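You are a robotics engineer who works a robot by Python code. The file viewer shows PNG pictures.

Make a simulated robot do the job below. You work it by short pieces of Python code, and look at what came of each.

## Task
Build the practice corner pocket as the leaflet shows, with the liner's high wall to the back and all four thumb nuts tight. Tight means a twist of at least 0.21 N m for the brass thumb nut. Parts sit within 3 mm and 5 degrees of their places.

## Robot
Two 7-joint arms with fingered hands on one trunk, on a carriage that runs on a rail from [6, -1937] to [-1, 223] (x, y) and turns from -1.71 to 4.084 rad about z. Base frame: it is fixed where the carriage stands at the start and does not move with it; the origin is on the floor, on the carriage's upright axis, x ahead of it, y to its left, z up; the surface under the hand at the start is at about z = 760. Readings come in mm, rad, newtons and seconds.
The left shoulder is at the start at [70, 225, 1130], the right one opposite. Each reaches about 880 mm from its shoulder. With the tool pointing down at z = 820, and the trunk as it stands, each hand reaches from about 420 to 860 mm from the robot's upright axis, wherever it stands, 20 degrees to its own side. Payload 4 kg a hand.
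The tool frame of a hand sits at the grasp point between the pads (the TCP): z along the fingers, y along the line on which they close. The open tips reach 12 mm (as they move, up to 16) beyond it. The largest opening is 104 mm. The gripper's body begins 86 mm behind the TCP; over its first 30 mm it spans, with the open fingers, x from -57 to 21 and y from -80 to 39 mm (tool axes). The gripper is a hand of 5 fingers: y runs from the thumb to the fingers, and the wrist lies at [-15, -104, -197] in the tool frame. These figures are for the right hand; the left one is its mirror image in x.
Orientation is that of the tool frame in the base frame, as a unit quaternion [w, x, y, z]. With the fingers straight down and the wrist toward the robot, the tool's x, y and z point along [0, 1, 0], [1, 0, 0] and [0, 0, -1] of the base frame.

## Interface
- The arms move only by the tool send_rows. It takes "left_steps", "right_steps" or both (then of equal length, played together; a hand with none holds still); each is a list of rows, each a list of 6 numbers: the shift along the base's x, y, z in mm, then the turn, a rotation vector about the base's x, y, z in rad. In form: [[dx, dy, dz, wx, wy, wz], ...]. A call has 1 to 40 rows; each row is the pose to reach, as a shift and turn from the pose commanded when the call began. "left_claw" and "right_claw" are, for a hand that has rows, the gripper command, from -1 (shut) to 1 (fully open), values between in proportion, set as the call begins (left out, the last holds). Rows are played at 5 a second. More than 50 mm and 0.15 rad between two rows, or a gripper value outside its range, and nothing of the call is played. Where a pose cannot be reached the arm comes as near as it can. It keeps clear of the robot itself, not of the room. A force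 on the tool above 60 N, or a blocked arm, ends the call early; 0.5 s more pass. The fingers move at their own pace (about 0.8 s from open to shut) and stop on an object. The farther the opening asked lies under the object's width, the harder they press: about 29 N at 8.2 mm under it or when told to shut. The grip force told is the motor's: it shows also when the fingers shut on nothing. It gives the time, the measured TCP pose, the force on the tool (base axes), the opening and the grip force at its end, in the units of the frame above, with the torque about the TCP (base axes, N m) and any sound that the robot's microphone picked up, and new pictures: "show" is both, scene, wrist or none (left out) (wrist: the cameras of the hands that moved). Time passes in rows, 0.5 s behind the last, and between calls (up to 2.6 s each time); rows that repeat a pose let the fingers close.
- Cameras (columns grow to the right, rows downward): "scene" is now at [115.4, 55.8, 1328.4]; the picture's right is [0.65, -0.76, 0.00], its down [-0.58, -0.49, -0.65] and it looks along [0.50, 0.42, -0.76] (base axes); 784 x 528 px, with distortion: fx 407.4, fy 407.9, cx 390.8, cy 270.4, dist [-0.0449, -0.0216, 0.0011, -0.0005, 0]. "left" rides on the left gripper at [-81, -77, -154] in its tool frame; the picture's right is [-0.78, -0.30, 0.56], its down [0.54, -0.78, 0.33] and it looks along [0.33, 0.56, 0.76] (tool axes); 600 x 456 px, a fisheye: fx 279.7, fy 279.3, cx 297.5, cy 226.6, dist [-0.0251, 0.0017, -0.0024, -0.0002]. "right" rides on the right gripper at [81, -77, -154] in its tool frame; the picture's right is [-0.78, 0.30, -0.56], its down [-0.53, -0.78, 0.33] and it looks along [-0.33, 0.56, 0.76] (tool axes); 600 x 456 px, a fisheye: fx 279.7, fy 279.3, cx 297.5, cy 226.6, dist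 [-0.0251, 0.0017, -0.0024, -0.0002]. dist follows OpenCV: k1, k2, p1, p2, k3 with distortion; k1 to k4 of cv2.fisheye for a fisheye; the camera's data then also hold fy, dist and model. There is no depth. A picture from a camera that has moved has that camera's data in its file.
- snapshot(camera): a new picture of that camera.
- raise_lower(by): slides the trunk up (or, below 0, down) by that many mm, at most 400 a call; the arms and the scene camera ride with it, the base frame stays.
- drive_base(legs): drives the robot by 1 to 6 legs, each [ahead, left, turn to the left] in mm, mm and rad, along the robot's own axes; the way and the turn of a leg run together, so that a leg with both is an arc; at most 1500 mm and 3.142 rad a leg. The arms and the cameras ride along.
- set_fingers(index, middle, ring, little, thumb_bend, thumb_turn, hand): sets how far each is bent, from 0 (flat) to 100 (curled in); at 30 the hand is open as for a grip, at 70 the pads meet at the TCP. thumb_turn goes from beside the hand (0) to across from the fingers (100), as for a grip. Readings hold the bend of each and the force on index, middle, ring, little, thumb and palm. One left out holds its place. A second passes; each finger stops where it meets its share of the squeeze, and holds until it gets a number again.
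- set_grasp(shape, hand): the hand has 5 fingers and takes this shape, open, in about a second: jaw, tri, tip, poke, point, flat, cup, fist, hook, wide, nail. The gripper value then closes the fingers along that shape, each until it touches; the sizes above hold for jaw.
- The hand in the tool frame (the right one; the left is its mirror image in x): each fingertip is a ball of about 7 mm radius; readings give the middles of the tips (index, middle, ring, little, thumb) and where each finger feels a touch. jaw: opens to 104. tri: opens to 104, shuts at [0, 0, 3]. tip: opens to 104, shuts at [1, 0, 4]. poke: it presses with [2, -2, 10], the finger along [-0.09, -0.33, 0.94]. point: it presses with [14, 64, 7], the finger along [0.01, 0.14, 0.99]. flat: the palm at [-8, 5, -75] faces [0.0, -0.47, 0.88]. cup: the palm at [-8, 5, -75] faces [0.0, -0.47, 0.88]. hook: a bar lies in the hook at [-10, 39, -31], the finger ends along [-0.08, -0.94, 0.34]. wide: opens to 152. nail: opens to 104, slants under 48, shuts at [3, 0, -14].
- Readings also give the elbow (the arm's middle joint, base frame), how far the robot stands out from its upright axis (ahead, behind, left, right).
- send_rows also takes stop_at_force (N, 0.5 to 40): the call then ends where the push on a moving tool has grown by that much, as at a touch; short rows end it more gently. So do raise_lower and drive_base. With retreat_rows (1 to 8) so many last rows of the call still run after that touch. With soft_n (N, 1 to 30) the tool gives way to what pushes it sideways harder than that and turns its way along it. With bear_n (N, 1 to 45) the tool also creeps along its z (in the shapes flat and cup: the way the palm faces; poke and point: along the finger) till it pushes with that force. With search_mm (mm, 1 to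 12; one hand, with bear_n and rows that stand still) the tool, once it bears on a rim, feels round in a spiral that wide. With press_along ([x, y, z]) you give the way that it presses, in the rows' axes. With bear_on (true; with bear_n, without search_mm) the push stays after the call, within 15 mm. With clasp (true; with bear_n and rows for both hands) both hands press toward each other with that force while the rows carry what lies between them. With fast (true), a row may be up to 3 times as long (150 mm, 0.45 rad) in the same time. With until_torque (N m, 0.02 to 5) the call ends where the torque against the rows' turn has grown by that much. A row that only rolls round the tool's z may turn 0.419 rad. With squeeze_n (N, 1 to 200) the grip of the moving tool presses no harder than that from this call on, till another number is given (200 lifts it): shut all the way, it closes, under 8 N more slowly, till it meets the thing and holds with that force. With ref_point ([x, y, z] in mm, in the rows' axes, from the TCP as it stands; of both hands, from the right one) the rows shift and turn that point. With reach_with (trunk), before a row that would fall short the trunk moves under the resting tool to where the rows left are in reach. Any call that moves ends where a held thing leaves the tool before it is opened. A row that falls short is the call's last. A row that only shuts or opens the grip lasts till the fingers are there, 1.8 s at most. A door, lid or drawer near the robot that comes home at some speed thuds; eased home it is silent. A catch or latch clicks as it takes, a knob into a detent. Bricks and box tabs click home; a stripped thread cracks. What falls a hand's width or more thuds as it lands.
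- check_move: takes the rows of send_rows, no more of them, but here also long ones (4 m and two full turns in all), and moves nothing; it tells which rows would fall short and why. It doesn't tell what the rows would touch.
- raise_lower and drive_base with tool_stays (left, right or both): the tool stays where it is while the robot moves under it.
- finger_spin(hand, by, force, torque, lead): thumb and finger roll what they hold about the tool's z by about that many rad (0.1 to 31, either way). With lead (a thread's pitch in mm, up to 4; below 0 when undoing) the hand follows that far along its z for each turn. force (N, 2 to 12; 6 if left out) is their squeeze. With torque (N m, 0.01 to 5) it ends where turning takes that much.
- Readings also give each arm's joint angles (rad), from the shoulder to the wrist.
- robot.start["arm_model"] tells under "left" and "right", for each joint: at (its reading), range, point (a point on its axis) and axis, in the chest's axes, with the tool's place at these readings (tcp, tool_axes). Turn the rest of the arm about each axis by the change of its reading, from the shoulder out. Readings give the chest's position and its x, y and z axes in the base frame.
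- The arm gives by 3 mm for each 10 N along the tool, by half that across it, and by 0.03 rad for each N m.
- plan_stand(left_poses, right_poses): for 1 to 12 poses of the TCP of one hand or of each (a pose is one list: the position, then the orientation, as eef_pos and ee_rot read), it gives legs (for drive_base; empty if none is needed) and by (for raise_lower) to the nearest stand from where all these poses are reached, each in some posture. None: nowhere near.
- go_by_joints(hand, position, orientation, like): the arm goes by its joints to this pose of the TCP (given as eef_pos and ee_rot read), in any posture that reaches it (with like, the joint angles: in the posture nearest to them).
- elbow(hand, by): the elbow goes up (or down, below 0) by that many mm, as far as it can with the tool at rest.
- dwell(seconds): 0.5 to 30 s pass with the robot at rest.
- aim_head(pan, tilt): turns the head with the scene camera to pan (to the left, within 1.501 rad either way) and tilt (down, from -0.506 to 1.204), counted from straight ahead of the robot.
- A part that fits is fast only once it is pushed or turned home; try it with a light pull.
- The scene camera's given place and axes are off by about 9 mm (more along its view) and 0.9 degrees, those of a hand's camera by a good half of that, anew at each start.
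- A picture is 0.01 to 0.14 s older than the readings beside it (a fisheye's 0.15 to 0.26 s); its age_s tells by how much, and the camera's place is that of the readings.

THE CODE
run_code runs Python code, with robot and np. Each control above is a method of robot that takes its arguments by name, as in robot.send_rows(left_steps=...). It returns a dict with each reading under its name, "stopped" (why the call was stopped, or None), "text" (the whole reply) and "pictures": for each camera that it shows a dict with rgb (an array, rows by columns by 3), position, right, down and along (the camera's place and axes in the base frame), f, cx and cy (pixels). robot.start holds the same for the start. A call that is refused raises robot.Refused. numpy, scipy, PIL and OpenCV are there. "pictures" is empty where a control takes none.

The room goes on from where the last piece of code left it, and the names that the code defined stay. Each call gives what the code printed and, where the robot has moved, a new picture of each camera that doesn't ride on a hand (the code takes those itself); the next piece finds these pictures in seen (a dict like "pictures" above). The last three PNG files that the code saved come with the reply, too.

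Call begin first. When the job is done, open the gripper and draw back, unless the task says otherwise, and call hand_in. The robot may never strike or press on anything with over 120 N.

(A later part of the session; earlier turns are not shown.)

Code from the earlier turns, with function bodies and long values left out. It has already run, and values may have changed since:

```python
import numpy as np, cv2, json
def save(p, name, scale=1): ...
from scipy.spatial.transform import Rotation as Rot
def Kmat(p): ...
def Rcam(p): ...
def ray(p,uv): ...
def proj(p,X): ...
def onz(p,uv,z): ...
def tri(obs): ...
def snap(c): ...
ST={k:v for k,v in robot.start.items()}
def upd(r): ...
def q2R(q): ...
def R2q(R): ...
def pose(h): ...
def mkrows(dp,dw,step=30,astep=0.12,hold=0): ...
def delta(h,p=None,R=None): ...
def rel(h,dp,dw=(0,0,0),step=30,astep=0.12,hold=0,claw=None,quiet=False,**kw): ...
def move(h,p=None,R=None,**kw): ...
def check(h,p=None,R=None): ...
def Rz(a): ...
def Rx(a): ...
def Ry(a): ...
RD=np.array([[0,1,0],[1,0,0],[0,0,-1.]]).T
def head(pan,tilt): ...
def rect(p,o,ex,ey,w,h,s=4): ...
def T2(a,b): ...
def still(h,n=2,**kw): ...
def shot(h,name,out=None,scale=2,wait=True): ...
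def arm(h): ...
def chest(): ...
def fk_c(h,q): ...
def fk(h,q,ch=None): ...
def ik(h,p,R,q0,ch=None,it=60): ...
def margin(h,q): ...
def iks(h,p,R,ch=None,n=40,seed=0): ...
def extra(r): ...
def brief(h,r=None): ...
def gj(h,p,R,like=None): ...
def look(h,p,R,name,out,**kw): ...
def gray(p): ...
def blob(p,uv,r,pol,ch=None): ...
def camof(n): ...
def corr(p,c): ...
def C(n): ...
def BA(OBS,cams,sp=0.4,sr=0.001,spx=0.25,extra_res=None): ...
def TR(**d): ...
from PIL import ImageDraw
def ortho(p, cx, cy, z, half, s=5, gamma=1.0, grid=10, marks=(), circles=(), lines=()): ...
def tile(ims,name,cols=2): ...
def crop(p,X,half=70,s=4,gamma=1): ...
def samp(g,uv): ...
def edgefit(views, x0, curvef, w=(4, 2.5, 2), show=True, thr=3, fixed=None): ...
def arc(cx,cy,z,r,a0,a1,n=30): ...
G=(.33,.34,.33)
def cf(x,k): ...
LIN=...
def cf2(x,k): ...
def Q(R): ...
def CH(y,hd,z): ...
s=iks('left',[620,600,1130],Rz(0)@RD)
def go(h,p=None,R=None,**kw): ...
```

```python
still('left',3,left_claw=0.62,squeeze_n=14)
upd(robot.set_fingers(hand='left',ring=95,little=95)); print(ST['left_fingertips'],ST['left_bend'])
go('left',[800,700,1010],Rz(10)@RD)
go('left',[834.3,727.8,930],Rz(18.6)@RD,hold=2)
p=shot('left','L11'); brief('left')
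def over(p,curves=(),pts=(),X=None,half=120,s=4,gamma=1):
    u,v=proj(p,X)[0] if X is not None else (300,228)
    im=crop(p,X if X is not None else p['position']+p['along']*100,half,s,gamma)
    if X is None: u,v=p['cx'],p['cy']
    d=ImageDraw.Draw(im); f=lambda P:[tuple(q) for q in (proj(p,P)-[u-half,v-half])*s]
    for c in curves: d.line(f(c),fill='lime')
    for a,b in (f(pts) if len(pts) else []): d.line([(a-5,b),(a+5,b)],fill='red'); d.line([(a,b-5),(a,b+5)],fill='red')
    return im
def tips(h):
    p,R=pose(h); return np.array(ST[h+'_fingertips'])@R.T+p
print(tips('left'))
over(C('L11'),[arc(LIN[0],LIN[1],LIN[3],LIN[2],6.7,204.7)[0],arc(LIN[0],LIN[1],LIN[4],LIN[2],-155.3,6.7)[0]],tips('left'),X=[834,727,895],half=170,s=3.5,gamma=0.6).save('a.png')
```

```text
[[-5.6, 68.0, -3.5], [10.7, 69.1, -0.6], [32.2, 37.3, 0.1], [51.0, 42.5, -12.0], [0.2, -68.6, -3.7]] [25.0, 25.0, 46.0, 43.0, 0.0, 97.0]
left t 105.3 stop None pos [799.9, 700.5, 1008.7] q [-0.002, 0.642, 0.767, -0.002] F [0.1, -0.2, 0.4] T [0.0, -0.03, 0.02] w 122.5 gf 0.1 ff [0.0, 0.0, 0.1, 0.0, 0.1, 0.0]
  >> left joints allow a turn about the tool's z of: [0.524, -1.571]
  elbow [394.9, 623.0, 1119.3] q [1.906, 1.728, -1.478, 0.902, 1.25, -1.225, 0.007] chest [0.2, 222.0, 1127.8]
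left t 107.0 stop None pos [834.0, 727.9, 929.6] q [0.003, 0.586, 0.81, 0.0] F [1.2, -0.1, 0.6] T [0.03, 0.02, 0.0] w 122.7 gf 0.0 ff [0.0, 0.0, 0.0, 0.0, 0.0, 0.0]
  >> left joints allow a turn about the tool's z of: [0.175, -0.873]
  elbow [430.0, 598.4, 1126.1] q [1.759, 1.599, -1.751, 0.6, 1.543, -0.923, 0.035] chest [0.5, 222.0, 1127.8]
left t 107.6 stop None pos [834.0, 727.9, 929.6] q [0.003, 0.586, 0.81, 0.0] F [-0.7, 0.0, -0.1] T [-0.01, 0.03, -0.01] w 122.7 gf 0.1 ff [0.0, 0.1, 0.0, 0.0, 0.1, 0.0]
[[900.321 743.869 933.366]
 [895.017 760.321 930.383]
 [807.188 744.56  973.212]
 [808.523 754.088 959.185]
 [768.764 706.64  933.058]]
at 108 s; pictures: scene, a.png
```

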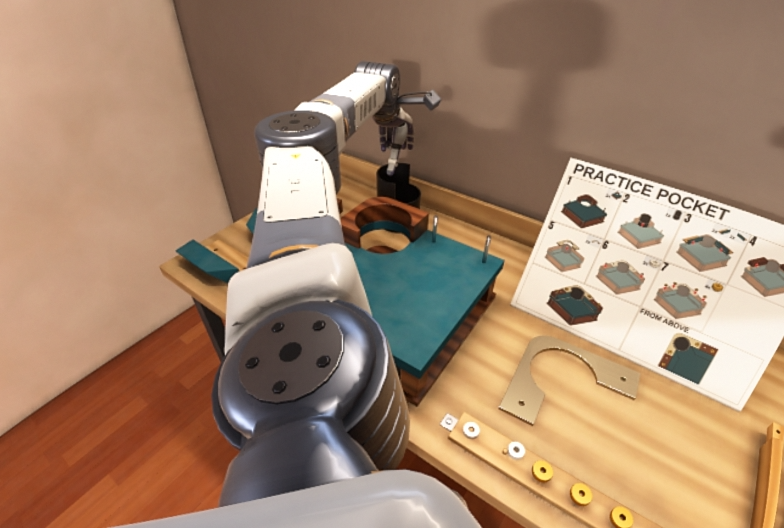

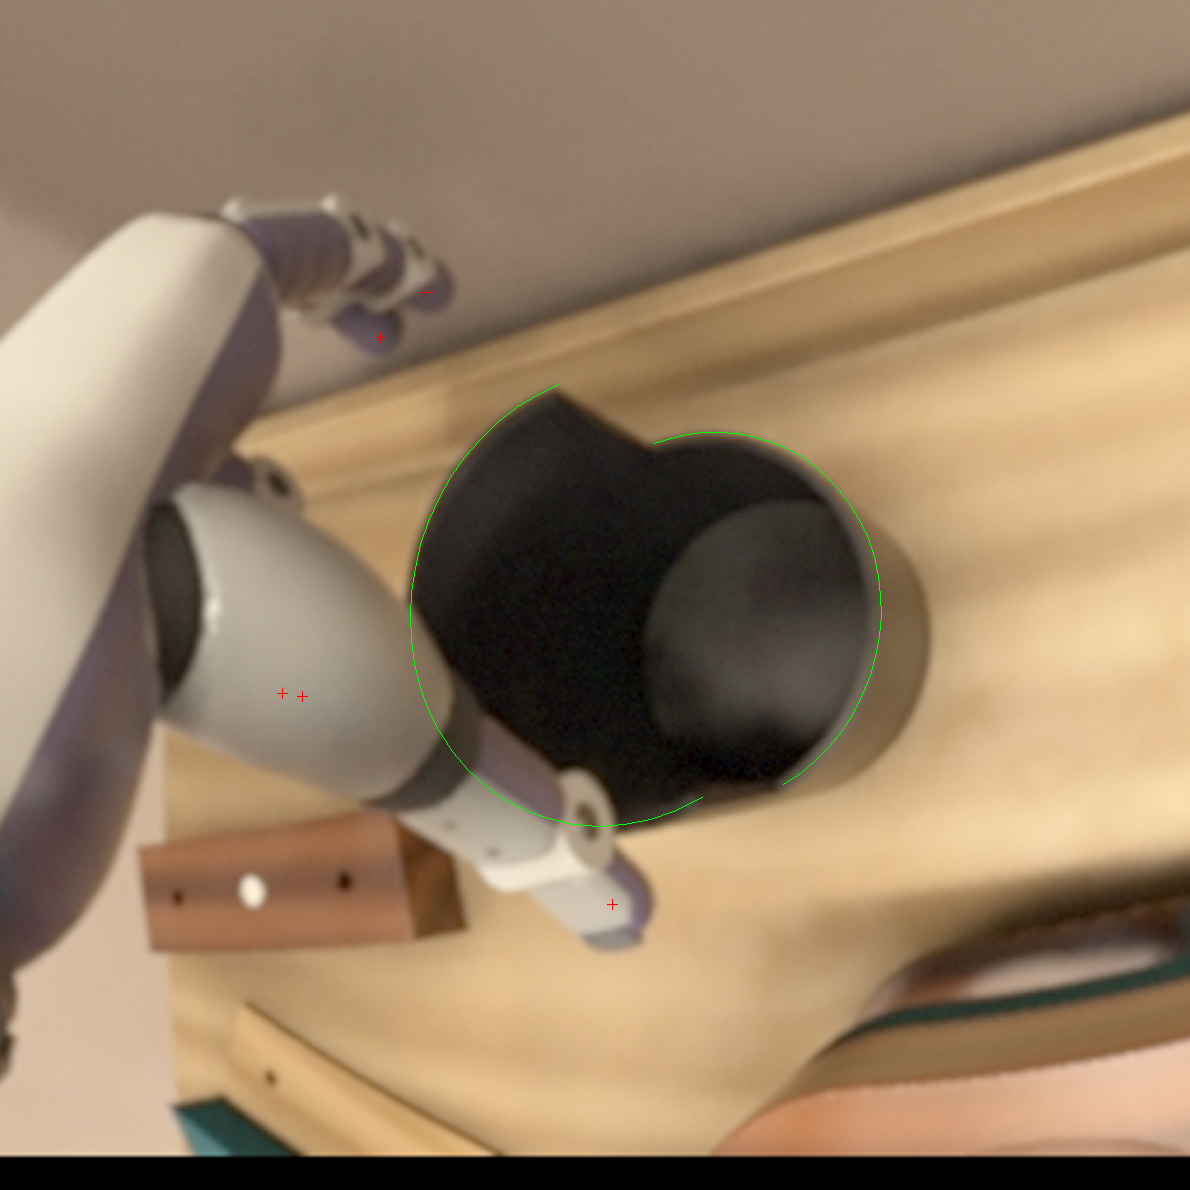

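```python
move('left',[834.3,727.8,891.5],Rz(18.6)@RD,step=8,hold=1,stop_at_force=4)
print(tips('left'))
r=upd(robot.set_fingers(hand='left',index=40,middle=40,thumb_bend=40)); brief('left'); print(ST['left_bend'],ST['left_fingertips'])
r=upd(robot.dwell(seconds=1.5)); brief('left'); print(ST['left_bend'],ST['left_fingertips'],ST['left_mean force'])
p=shot('left','L12')
over(C('L12'),[arc(LIN[0],LIN[1],LIN[3],LIN[2],6.7,204.7)[0],arc(LIN[0],LIN[1],LIN[4],LIN[2],-155.3,6.7)[0]],tips('left'),X=[834,727,895],half=170,s=3.5,gamma=0.6).save('a.png')
```

```text
left t 110.7 stop None pos [835.6, 728.1, 893.3] q [-0.002, 0.583, 0.813, 0.001] F [-0.5, -0.8, -0.1] T [-0.03, 0.01, 0.03] w 122.7 gf 0.1 ff [0.0, 0.1, 0.0, 0.0, 0.0, 0.0]
  >> left joints allow a turn about the tool's z of: [0.175, -0.873]
[[901.81  744.597 896.727]
 [896.348 761.026 893.904]
 [814.944 746.502 948.716]
 [808.799 753.101 943.755]
 [770.569 706.267 897.049]]
left t 112.0 stop None pos [835.8, 727.9, 893.6] q [-0.001, 0.583, 0.812, 0.002] F [0.1, 0.0, 1.2] T [0.04, -0.01, 0.03] w 104.2 gf 5.1 ff [3.6, 1.3, 0.0, 0.0, 4.1, 0.1]
  >> left_touch: [[-6.1, 42.6, 3.3], [11.3, 42.9, 2.4], -, -, [0.8, -62.6, -5.4]]
[39.0, 38.0, 95.0, 94.0, 6.0, 97.0] [[-5.9, 47.7, 2.8], [10.8, 48.3, 3.2], [24.3, -13.7, -55.3], [35.0, -14.2, -57.7], [2.2, -71.4, -3.6]]
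left t 113.5 stop None pos [835.6, 728.0, 893.7] q [-0.001, 0.583, 0.812, 0.003] F [0.3, -0.6, 1.5] T [0.01, -0.07, 0.02] w 104.1 gf 4.1 ff [3.1, 1.1, 0.0, 0.0, 4.0, 0.0]
  >> left_touch: [[-6.0, 42.7, 2.8], [10.6, 42.5, 2.2], -, -, [1.2, -62.5, -4.5]]
[38.0, 38.0, 95.0, 95.0, 22.0, 97.0] [[-7.2, 47.9, 2.9], [10.8, 48.3, 3.2], [24.3, -13.7, -55.3], [34.0, -13.5, -58.7], [1.9, -70.2, -2.5]] [0.0, -0.37, 0.52]
at 114 s; pictures: scene, a.png
```

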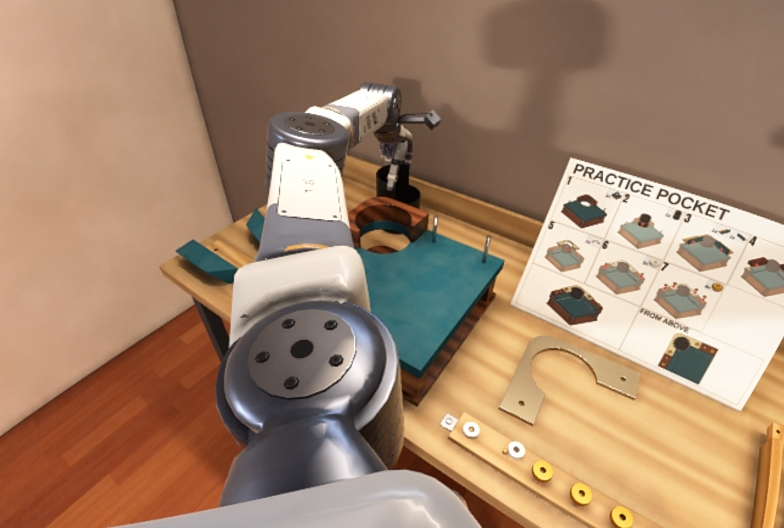

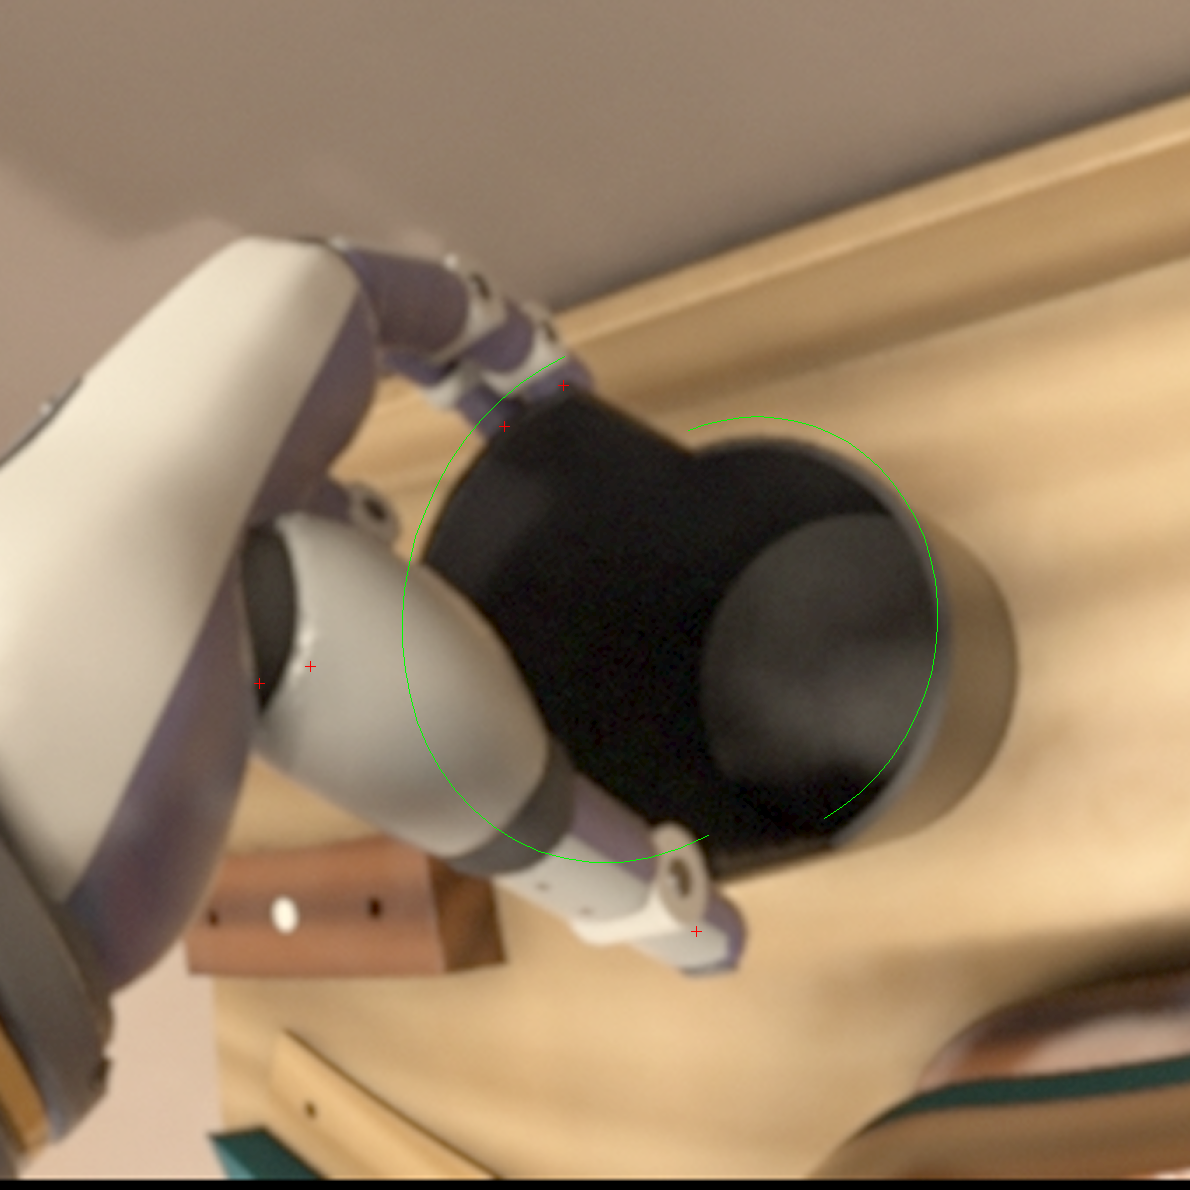

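```python
r=upd(robot.set_fingers(hand='left',index=26,middle=26,thumb_bend=0)); brief('left'); print(ST['left_bend'],ST['left_fingertips'])
r=upd(robot.dwell(seconds=1.0)); brief('left'); print(ST['left_bend'],ST['left_fingertips'])
rel('left',[-2,-0.7,0])
rel('left',[0,0,50],step=10,hold=1,stop_at_force=4)
p=shot('left','L13')
LIN2=edgefit([(C('L13'),('top',20,120),1,G),(C('L13'),('low',-80,-5),1,G),(C('L13'),('bot',-130,-70),1,G)],[826,724,53.3,896,841],cf,w=(6,3,2),fixed=[0,0,1,0.3,0.3])
over(C('L13'),[arc(LIN2[0],LIN2[1],LIN2[3],LIN2[2],6.7,204.7)[0],arc(LIN2[0],LIN2[1],LIN2[4],LIN2[2],-155.3,6.7)[0]],tips('left'),X=[834,727,895],half=170,s=3.5,gamma=0.6).save('a.png')
```

```text
left t 115.4 stop None pos [835.6, 728.1, 893.3] q [-0.001, 0.583, 0.812, 0.002] F [0.3, 0.1, -0.4] T [0.03, 0.0, 0.0] w 118.1 gf 0.0 ff [0.0, 0.0, 0.0, 0.0, 0.0, 0.0]
[33.0, 26.0, 95.0, 95.0, 7.0, 97.0] [[-7.1, 57.9, 2.7], [10.5, 66.5, 3.2], [24.3, -13.7, -55.3], [34.0, -13.5, -58.7], [2.1, -75.3, -5.7]]
left t 116.4 stop None pos [835.6, 728.1, 893.3] q [-0.001, 0.583, 0.812, 0.002] F [0.7, 0.2, 0.7] T [0.0, 0.0, 0.01] w 123.7 gf 0.1 ff [0.0, 0.1, 0.0, 0.0, 0.0, 0.1]
[27.0, 26.0, 95.0, 95.0, 7.0, 98.0] [[-6.6, 62.2, 0.6], [10.5, 66.5, 3.2], [24.3, -13.7, -55.3], [34.0, -13.5, -58.7], [2.1, -75.3, -5.7]]
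left t 117.0 stop None pos [832.7, 726.9, 893.0] q [-0.001, 0.583, 0.812, 0.002] F [0.3, -0.3, 0.4] T [-0.01, 0.02, -0.01] w 122.9 gf 0.1 ff [0.1, 0.0, 0.0, 0.0, 0.0, 0.0]
  >> left joints allow a turn about the tool's z of: [0.175, -0.873]
left t 119.4 stop None pos [832.0, 728.8, 941.7] q [-0.001, 0.582, 0.813, 0.002] F [0.3, 0.0, -0.2] T [0.01, 0.0, 0.01] w 123.8 gf 0.0 ff [0.0, 0.0, 0.1, 0.0, 0.1, 0.0]
  >> left joints allow a turn about the tool's z of: [0.175, -1.047]
fit [828.65 725.73  53.55 895.55 840.7 ] rms 0.34 [(27, -0.02), (29, -0.08), (30, 0.04)]
at 120 s; pictures: scene, a.png
```

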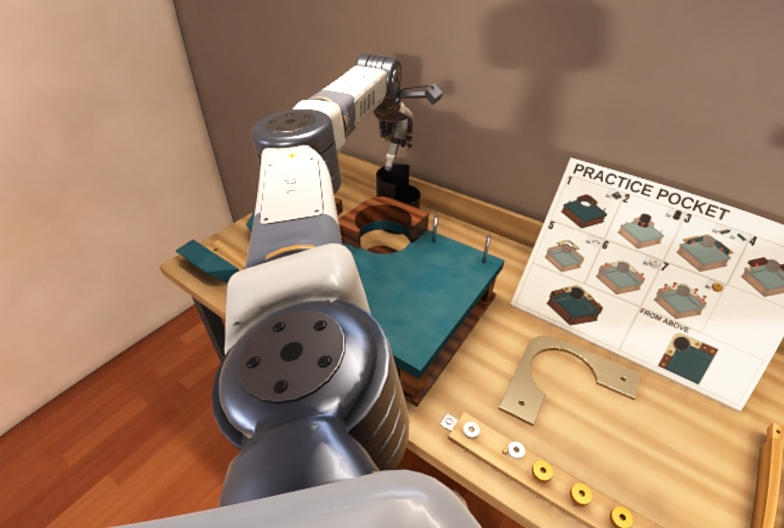

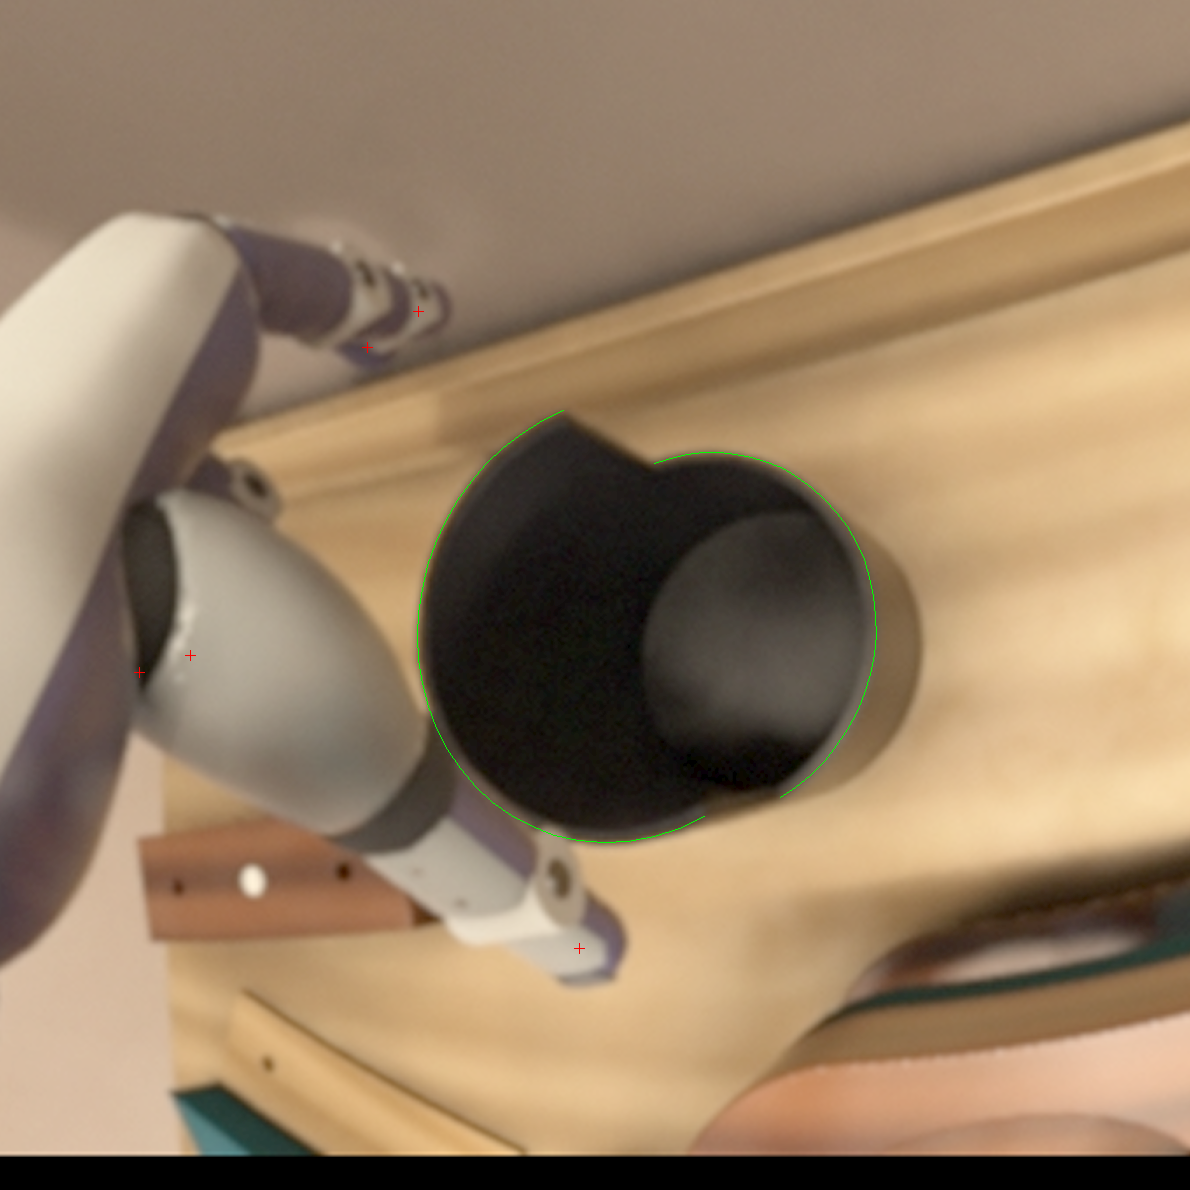

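```python
upd(robot.set_grasp(shape='wide',hand='left'))
still('left',5,left_claw=0.6,squeeze_n=14); print(ST['left_fingertips'])
def settle(h,p,R,tol=0.5,n=3,**kw):
    for i in range(n):
        dp,dw=delta(h,p,R)
        if np.abs(dp).max()<tol and np.abs(dw).max()<0.005: break
        rel(h,dp,dw,hold=2,quiet=True,**kw)
    brief(h)
move('left',[828.6,726,915],Rz(18.6)@RD,hold=2)
move('left',[828.6,726,889],Rz(18.6)@RD,step=8,hold=2,stop_at_force=4)
settle('left',[828.6,726,889],Rz(18.6)@RD,tol=0.8,n=1)
still('left',6,left_claw=-1); brief('left'); print(ST['left_fingertips'])
p=shot('left','L14'); brief('left')
over(C('L14'),[arc(LIN2[0],LIN2[1],LIN2[3],LIN2[2],6.7,204.7)[0],arc(LIN2[0],LIN2[1],LIN2[4],LIN2[2],-155.3,6.7)[0]],tips('left'),X=[834,727,895],half=170,s=3.5,gamma=0.6).save('a.png')
```

```text
[[-6.6, 67.3, -1.9], [11.3, 67.6, -0.4], [27.9, 68.5, -5.0], [43.6, 64.9, -24.9], [0.0, -67.5, -3.1]]
left t 123.9 stop None pos [830.1, 723.3, 915.0] q [0.0, 0.583, 0.812, -0.004] F [0.2, 0.7, -0.5] T [-0.02, 0.02, -0.01] w 119.5 gf 0.0 ff [0.0, 0.1, 0.0, 0.0, 0.0, 0.0]
  >> left joints allow a turn about the tool's z of: [0.349, -1.047]
left t 125.5 stop None pos [827.4, 728.5, 889.0] q [-0.001, 0.582, 0.813, 0.002] F [-0.6, 0.3, -0.3] T [0.0, 0.04, 0.0] w 119.5 gf 0.1 ff [0.0, 0.1, 0.0, 0.0, 0.1, 0.1]
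  >> left joints allow a turn about the tool's z of: [0.175, -1.047]
left t 126.1 stop None pos [828.3, 725.4, 889.7] q [-0.001, 0.582, 0.813, 0.002] F [-0.1, -0.4, 0.2] T [-0.01, 0.0, 0.0] w 119.5 gf 0.1 ff [0.0, 0.0, 0.1, 0.0, 0.0, 0.1]
  >> left joints allow a turn about the tool's z of: [0.175, -1.047]
left t 128.2 stop None pos [828.1, 724.6, 891.5] q [-0.001, 0.585, 0.811, -0.003] F [-0.3, 0.0, 3.7] T [-0.11, 0.3, 0.01] w 96.1 gf 14.7 ff [11.4, 5.8, 0.1, 0.0, 19.5, 0.1]
  >> left_touch: [[-7.3, 51.3, -8.1], [11.1, 51.9, 3.8], -, -, [-1.3, -52.8, -6.2]] | left joints allow a turn about the tool's z of: [0.175, -1.047]
[[-6.4, 58.7, 2.1], [11.4, 57.5, 3.8], [26.4, 51.3, 0.4], [41.7, 48.0, -14.6], [-0.9, -59.9, 1.7]]
left t 128.8 stop None pos [827.7, 724.4, 891.8] q [-0.001, 0.586, 0.81, -0.004] F [-1.4, 0.4, 4.3] T [-0.15, 0.39, 0.01] w 97.0 gf 13.9 ff [11.3, 5.8, 0.0, 0.0, 19.6, 0.0]
  >> left_touch: [[-7.2, 52.9, -8.7], [11.7, 52.0, 3.7], -, -, [-1.0, -52.8, -6.1]]
at 129 s; pictures: scene, a.png
```

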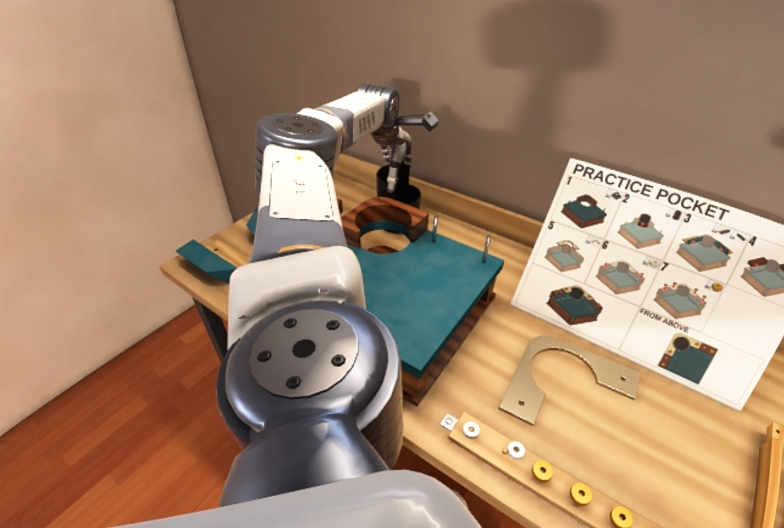

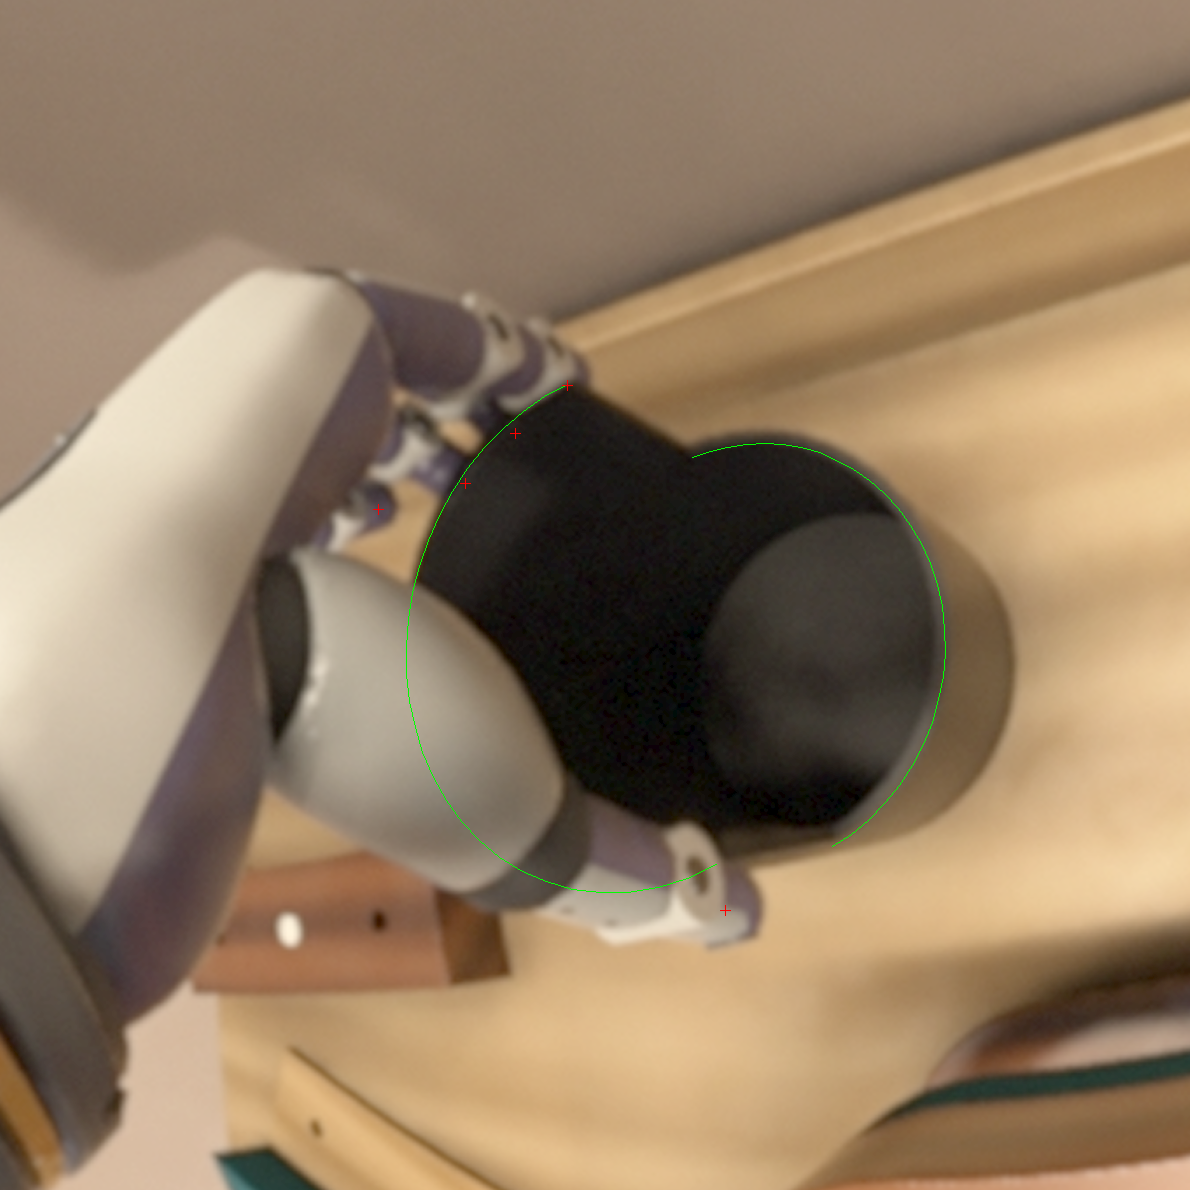

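```python
rel('left',[0,0,28],step=7,hold=2)
p=shot('left','L15'); brief('left'); print(ST['left_mean force'])
def lin_curve(x,k):
    P,N=arc(0,0,{'top':0,'low':-54.7,'bot':-135}[k[0]],53.5,k[1],k[2]); R=Rot.from_rotvec([np.radians(x[3]),np.radians(x[4]),0]).as_matrix()
    return P@R.T+x[:3],N@R.T
pp,RR=pose('left')
L3_=edgefit([(C('L15'),('top',50,90),1,G),(C('L15'),('low',-100,-5),0,G),(C('L15'),('bot',-110,-50),1,G)],[pp[0],pp[1],pp[2]+6,0,0],lin_curve,w=(6,3,2),fixed=[.3,.3,.3,0,0])
cv=[lin_curve(L3_,k)[0] for k in [('top',6.7,204.7),('low',-155.3,6.7),('bot',-180,0)]]
sc=shot('scene','S3')
tile([over(C('L15'),cv,tips('left'),X=pp,half=150,s=2.6,gamma=0.6),over(sc,cv,X=pp-[0,0,60],half=65,s=6,gamma=0.7)],'a.png')
```

```text
left t 130.1 stop stopped in row 5 (left hand): the held thing left the tool; the commanded pose is now the measured one pos [830.5, 725.2, 914.0] q [0.003, 0.586, 0.81, 0.001] F [0.1, -0.4, 1.0] T [0.0, -0.01, -0.04] w 42.7 gf 13.9 ff [0.0, 0.1, 0.0, 0.1, 0.0, 0.0]
  >> left joints allow a turn about the tool's z of: [0.349, -1.047] | stopped in row 5 (left hand): the held thing left the tool; the commanded pose is now the measured one
left t 130.9 stop None pos [829.2, 725.8, 913.4] q [0.002, 0.586, 0.81, 0.002] F [0.3, -0.9, 0.4] T [-0.03, 0.01, 0.01] w 24.8 gf 0.0 ff [0.0, 0.0, 0.1, 0.0, 0.0, 0.0]
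[-0.08, -0.1, -0.02]
fit [821.67 717.75 919.42   5.46  -5.46] rms 0.86 [(13, 0.05), (13, -0.18), (25, -0.03)]
at 132 s; pictures: scene, a.png
```

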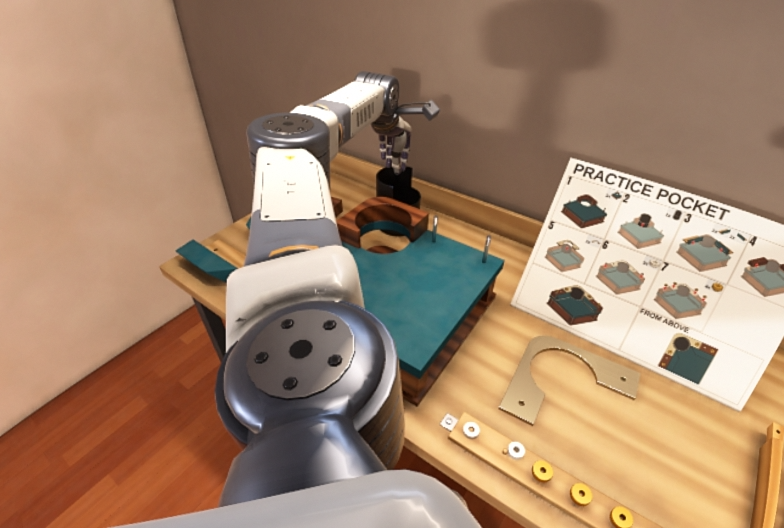

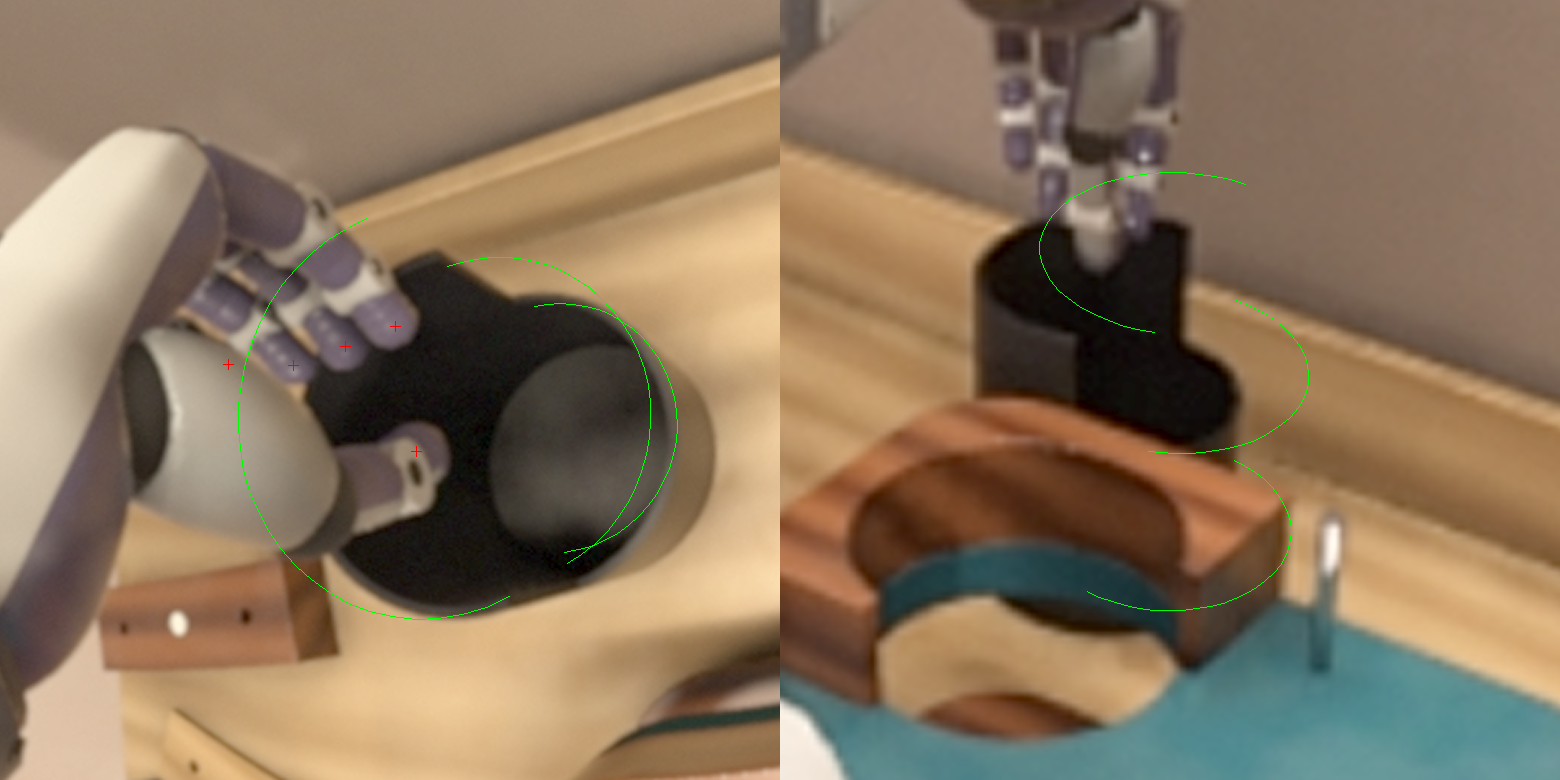

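```python
rel('left',[0,0,30],step=15)
upd(robot.set_grasp(shape='tri',hand='left'))
still('left',4,left_claw=1)
p=shot('left','L15')
LIN2=edgefit([(C('L15'),('top',20,120),1,G),(C('L15'),('low',-80,-5),1,G),(C('L15'),('bot',-130,-70),1,G)],[828,726,53.5,895.5,841],cf,w=(6,3,2),fixed=[0,0,1,0.3,0.3])
over(C('L15'),[arc(LIN2[0],LIN2[1],LIN2[3],LIN2[2],6.7,204.7)[0],arc(LIN2[0],LIN2[1],LIN2[4],LIN2[2],-155.3,6.7)[0]],tips('left'),X=[834,727,895],half=150,s=4,gamma=0.5).save('a.png')
for c in [0.5,0.3,0.2]:
    still('left',3,left_claw=c); print(c,ST['left_grip_width'],ST['left_fingertips'])
```

```text
left t 133.2 stop None pos [830.1, 725.5, 943.5] q [0.002, 0.586, 0.81, 0.002] F [-0.4, -0.5, -1.0] T [0.0, 0.03, 0.0] w 0.2 gf 13.8 ff [0.0, 0.1, 0.0, 0.0, 0.0, 0.0]
  >> left joints allow a turn about the tool's z of: [0.349, -1.047]
fit [820.48 720.91  54.17 895.35 840.74] rms 0.29 [(26, -0.02), (29, -0.09), (30, 0.05)]
0.5 77.2 [[-9.4, 46.2, 3.7], [8.9, 46.2, 4.2], [24.5, -6.5, -54.8], [36.4, -8.3, -60.4], [0.5, -46.5, 3.2]]
0.3 66.7 [[-8.9, 41.0, 3.7], [9.2, 40.7, 4.2], [24.9, -7.3, -56.2], [35.6, -8.2, -62.2], [0.5, -42.0, 2.8]]
0.2 61.2 [[-8.2, 37.8, 3.4], [9.1, 37.9, 4.1], [24.6, -7.3, -54.5], [36.6, -7.6, -60.7], [-0.4, -39.0, 3.4]]
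at 141 s; pictures: scene, a.png
```

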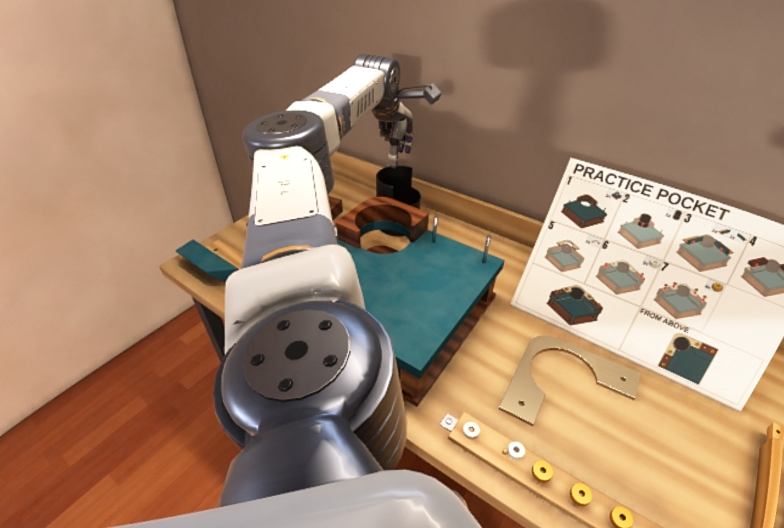

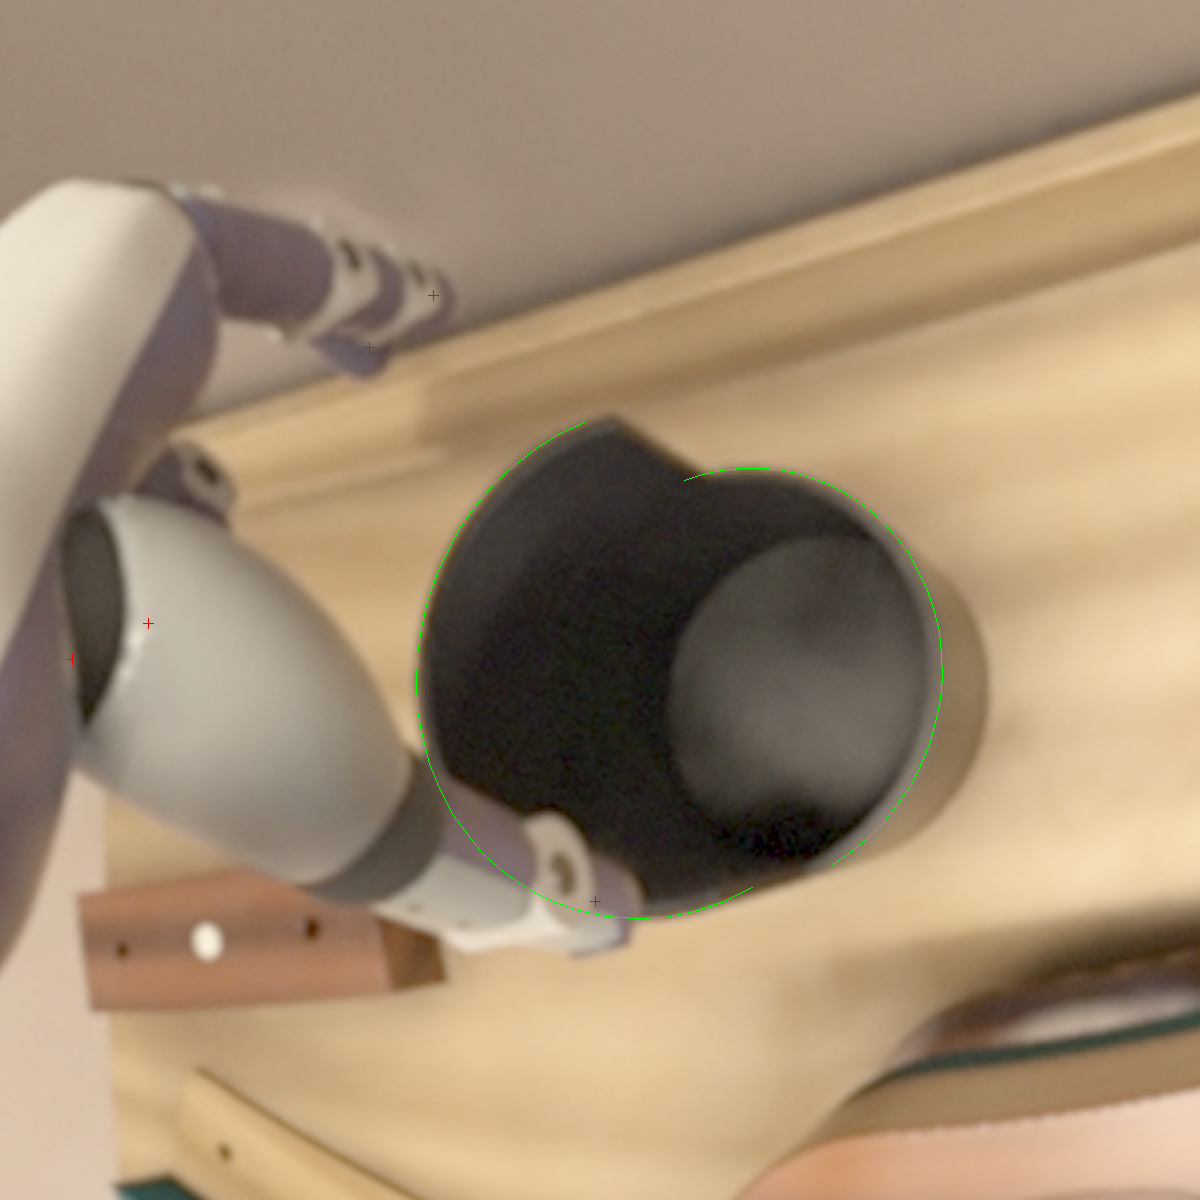

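```python
go('left',[770,730,975],Rz(10)@RD,hold=2)
p=shot('left','L16')
LIN2=edgefit([(C('L15'),('top',20,120),1,G),(C('L15'),('low',-80,-10),1,G),(C('L15'),('bot',-130,-70),1,G),(C('L16'),('top',10,100),1,G),(C('L16'),('low',-70,-10),1,G),(C('L16'),('bot',170,260),1,G)],LIN2,cf,w=(4,3,2))
cl=[(LIN2[0],LIN2[1],LIN2[2]),(LIN2[0],LIN2[1],LIN2[2]-4)]
def spoke(c,a,r0=40,r1=62): return [np.array(c[:2])+r*np.array([np.cos(np.radians(a)),np.sin(np.radians(a))]) for r in (r0,r1)]
ls=[spoke(LIN2,0),spoke(LIN2,200)]
tile([ortho(C(n),LIN2[0],LIN2[1],z,70,5,0.5,circles=cl,lines=ls) for n in ['L15','L16'] for z in [LIN2[3],LIN2[4]]],'a.png')
```

```text
left t 142.1 stop None pos [769.4, 729.6, 972.5] q [0.001, 0.641, 0.767, -0.001] F [-0.3, 0.0, -0.3] T [0.06, 0.0, -0.02] w 61.6 gf 0.1 ff [0.1, 0.0, 0.1, 0.0, 0.0, 0.0]
  >> left joints allow a turn about the tool's z of: [0.524, -1.745]
  elbow [356.8, 650.6, 1117.4] q [1.719, 1.859, -1.473, 0.981, 1.407, -1.1, -0.009] chest [1.4, 222.2, 1129.2]
fit [820.4  718.11  51.61 901.98 850.11] rms 0.42 [(26, -0.02), (24, 0.07), (30, 0.17), (25, 0.05), (30, -0.37), (30, 0.05)]
at 143 s; pictures: scene, a.png
```

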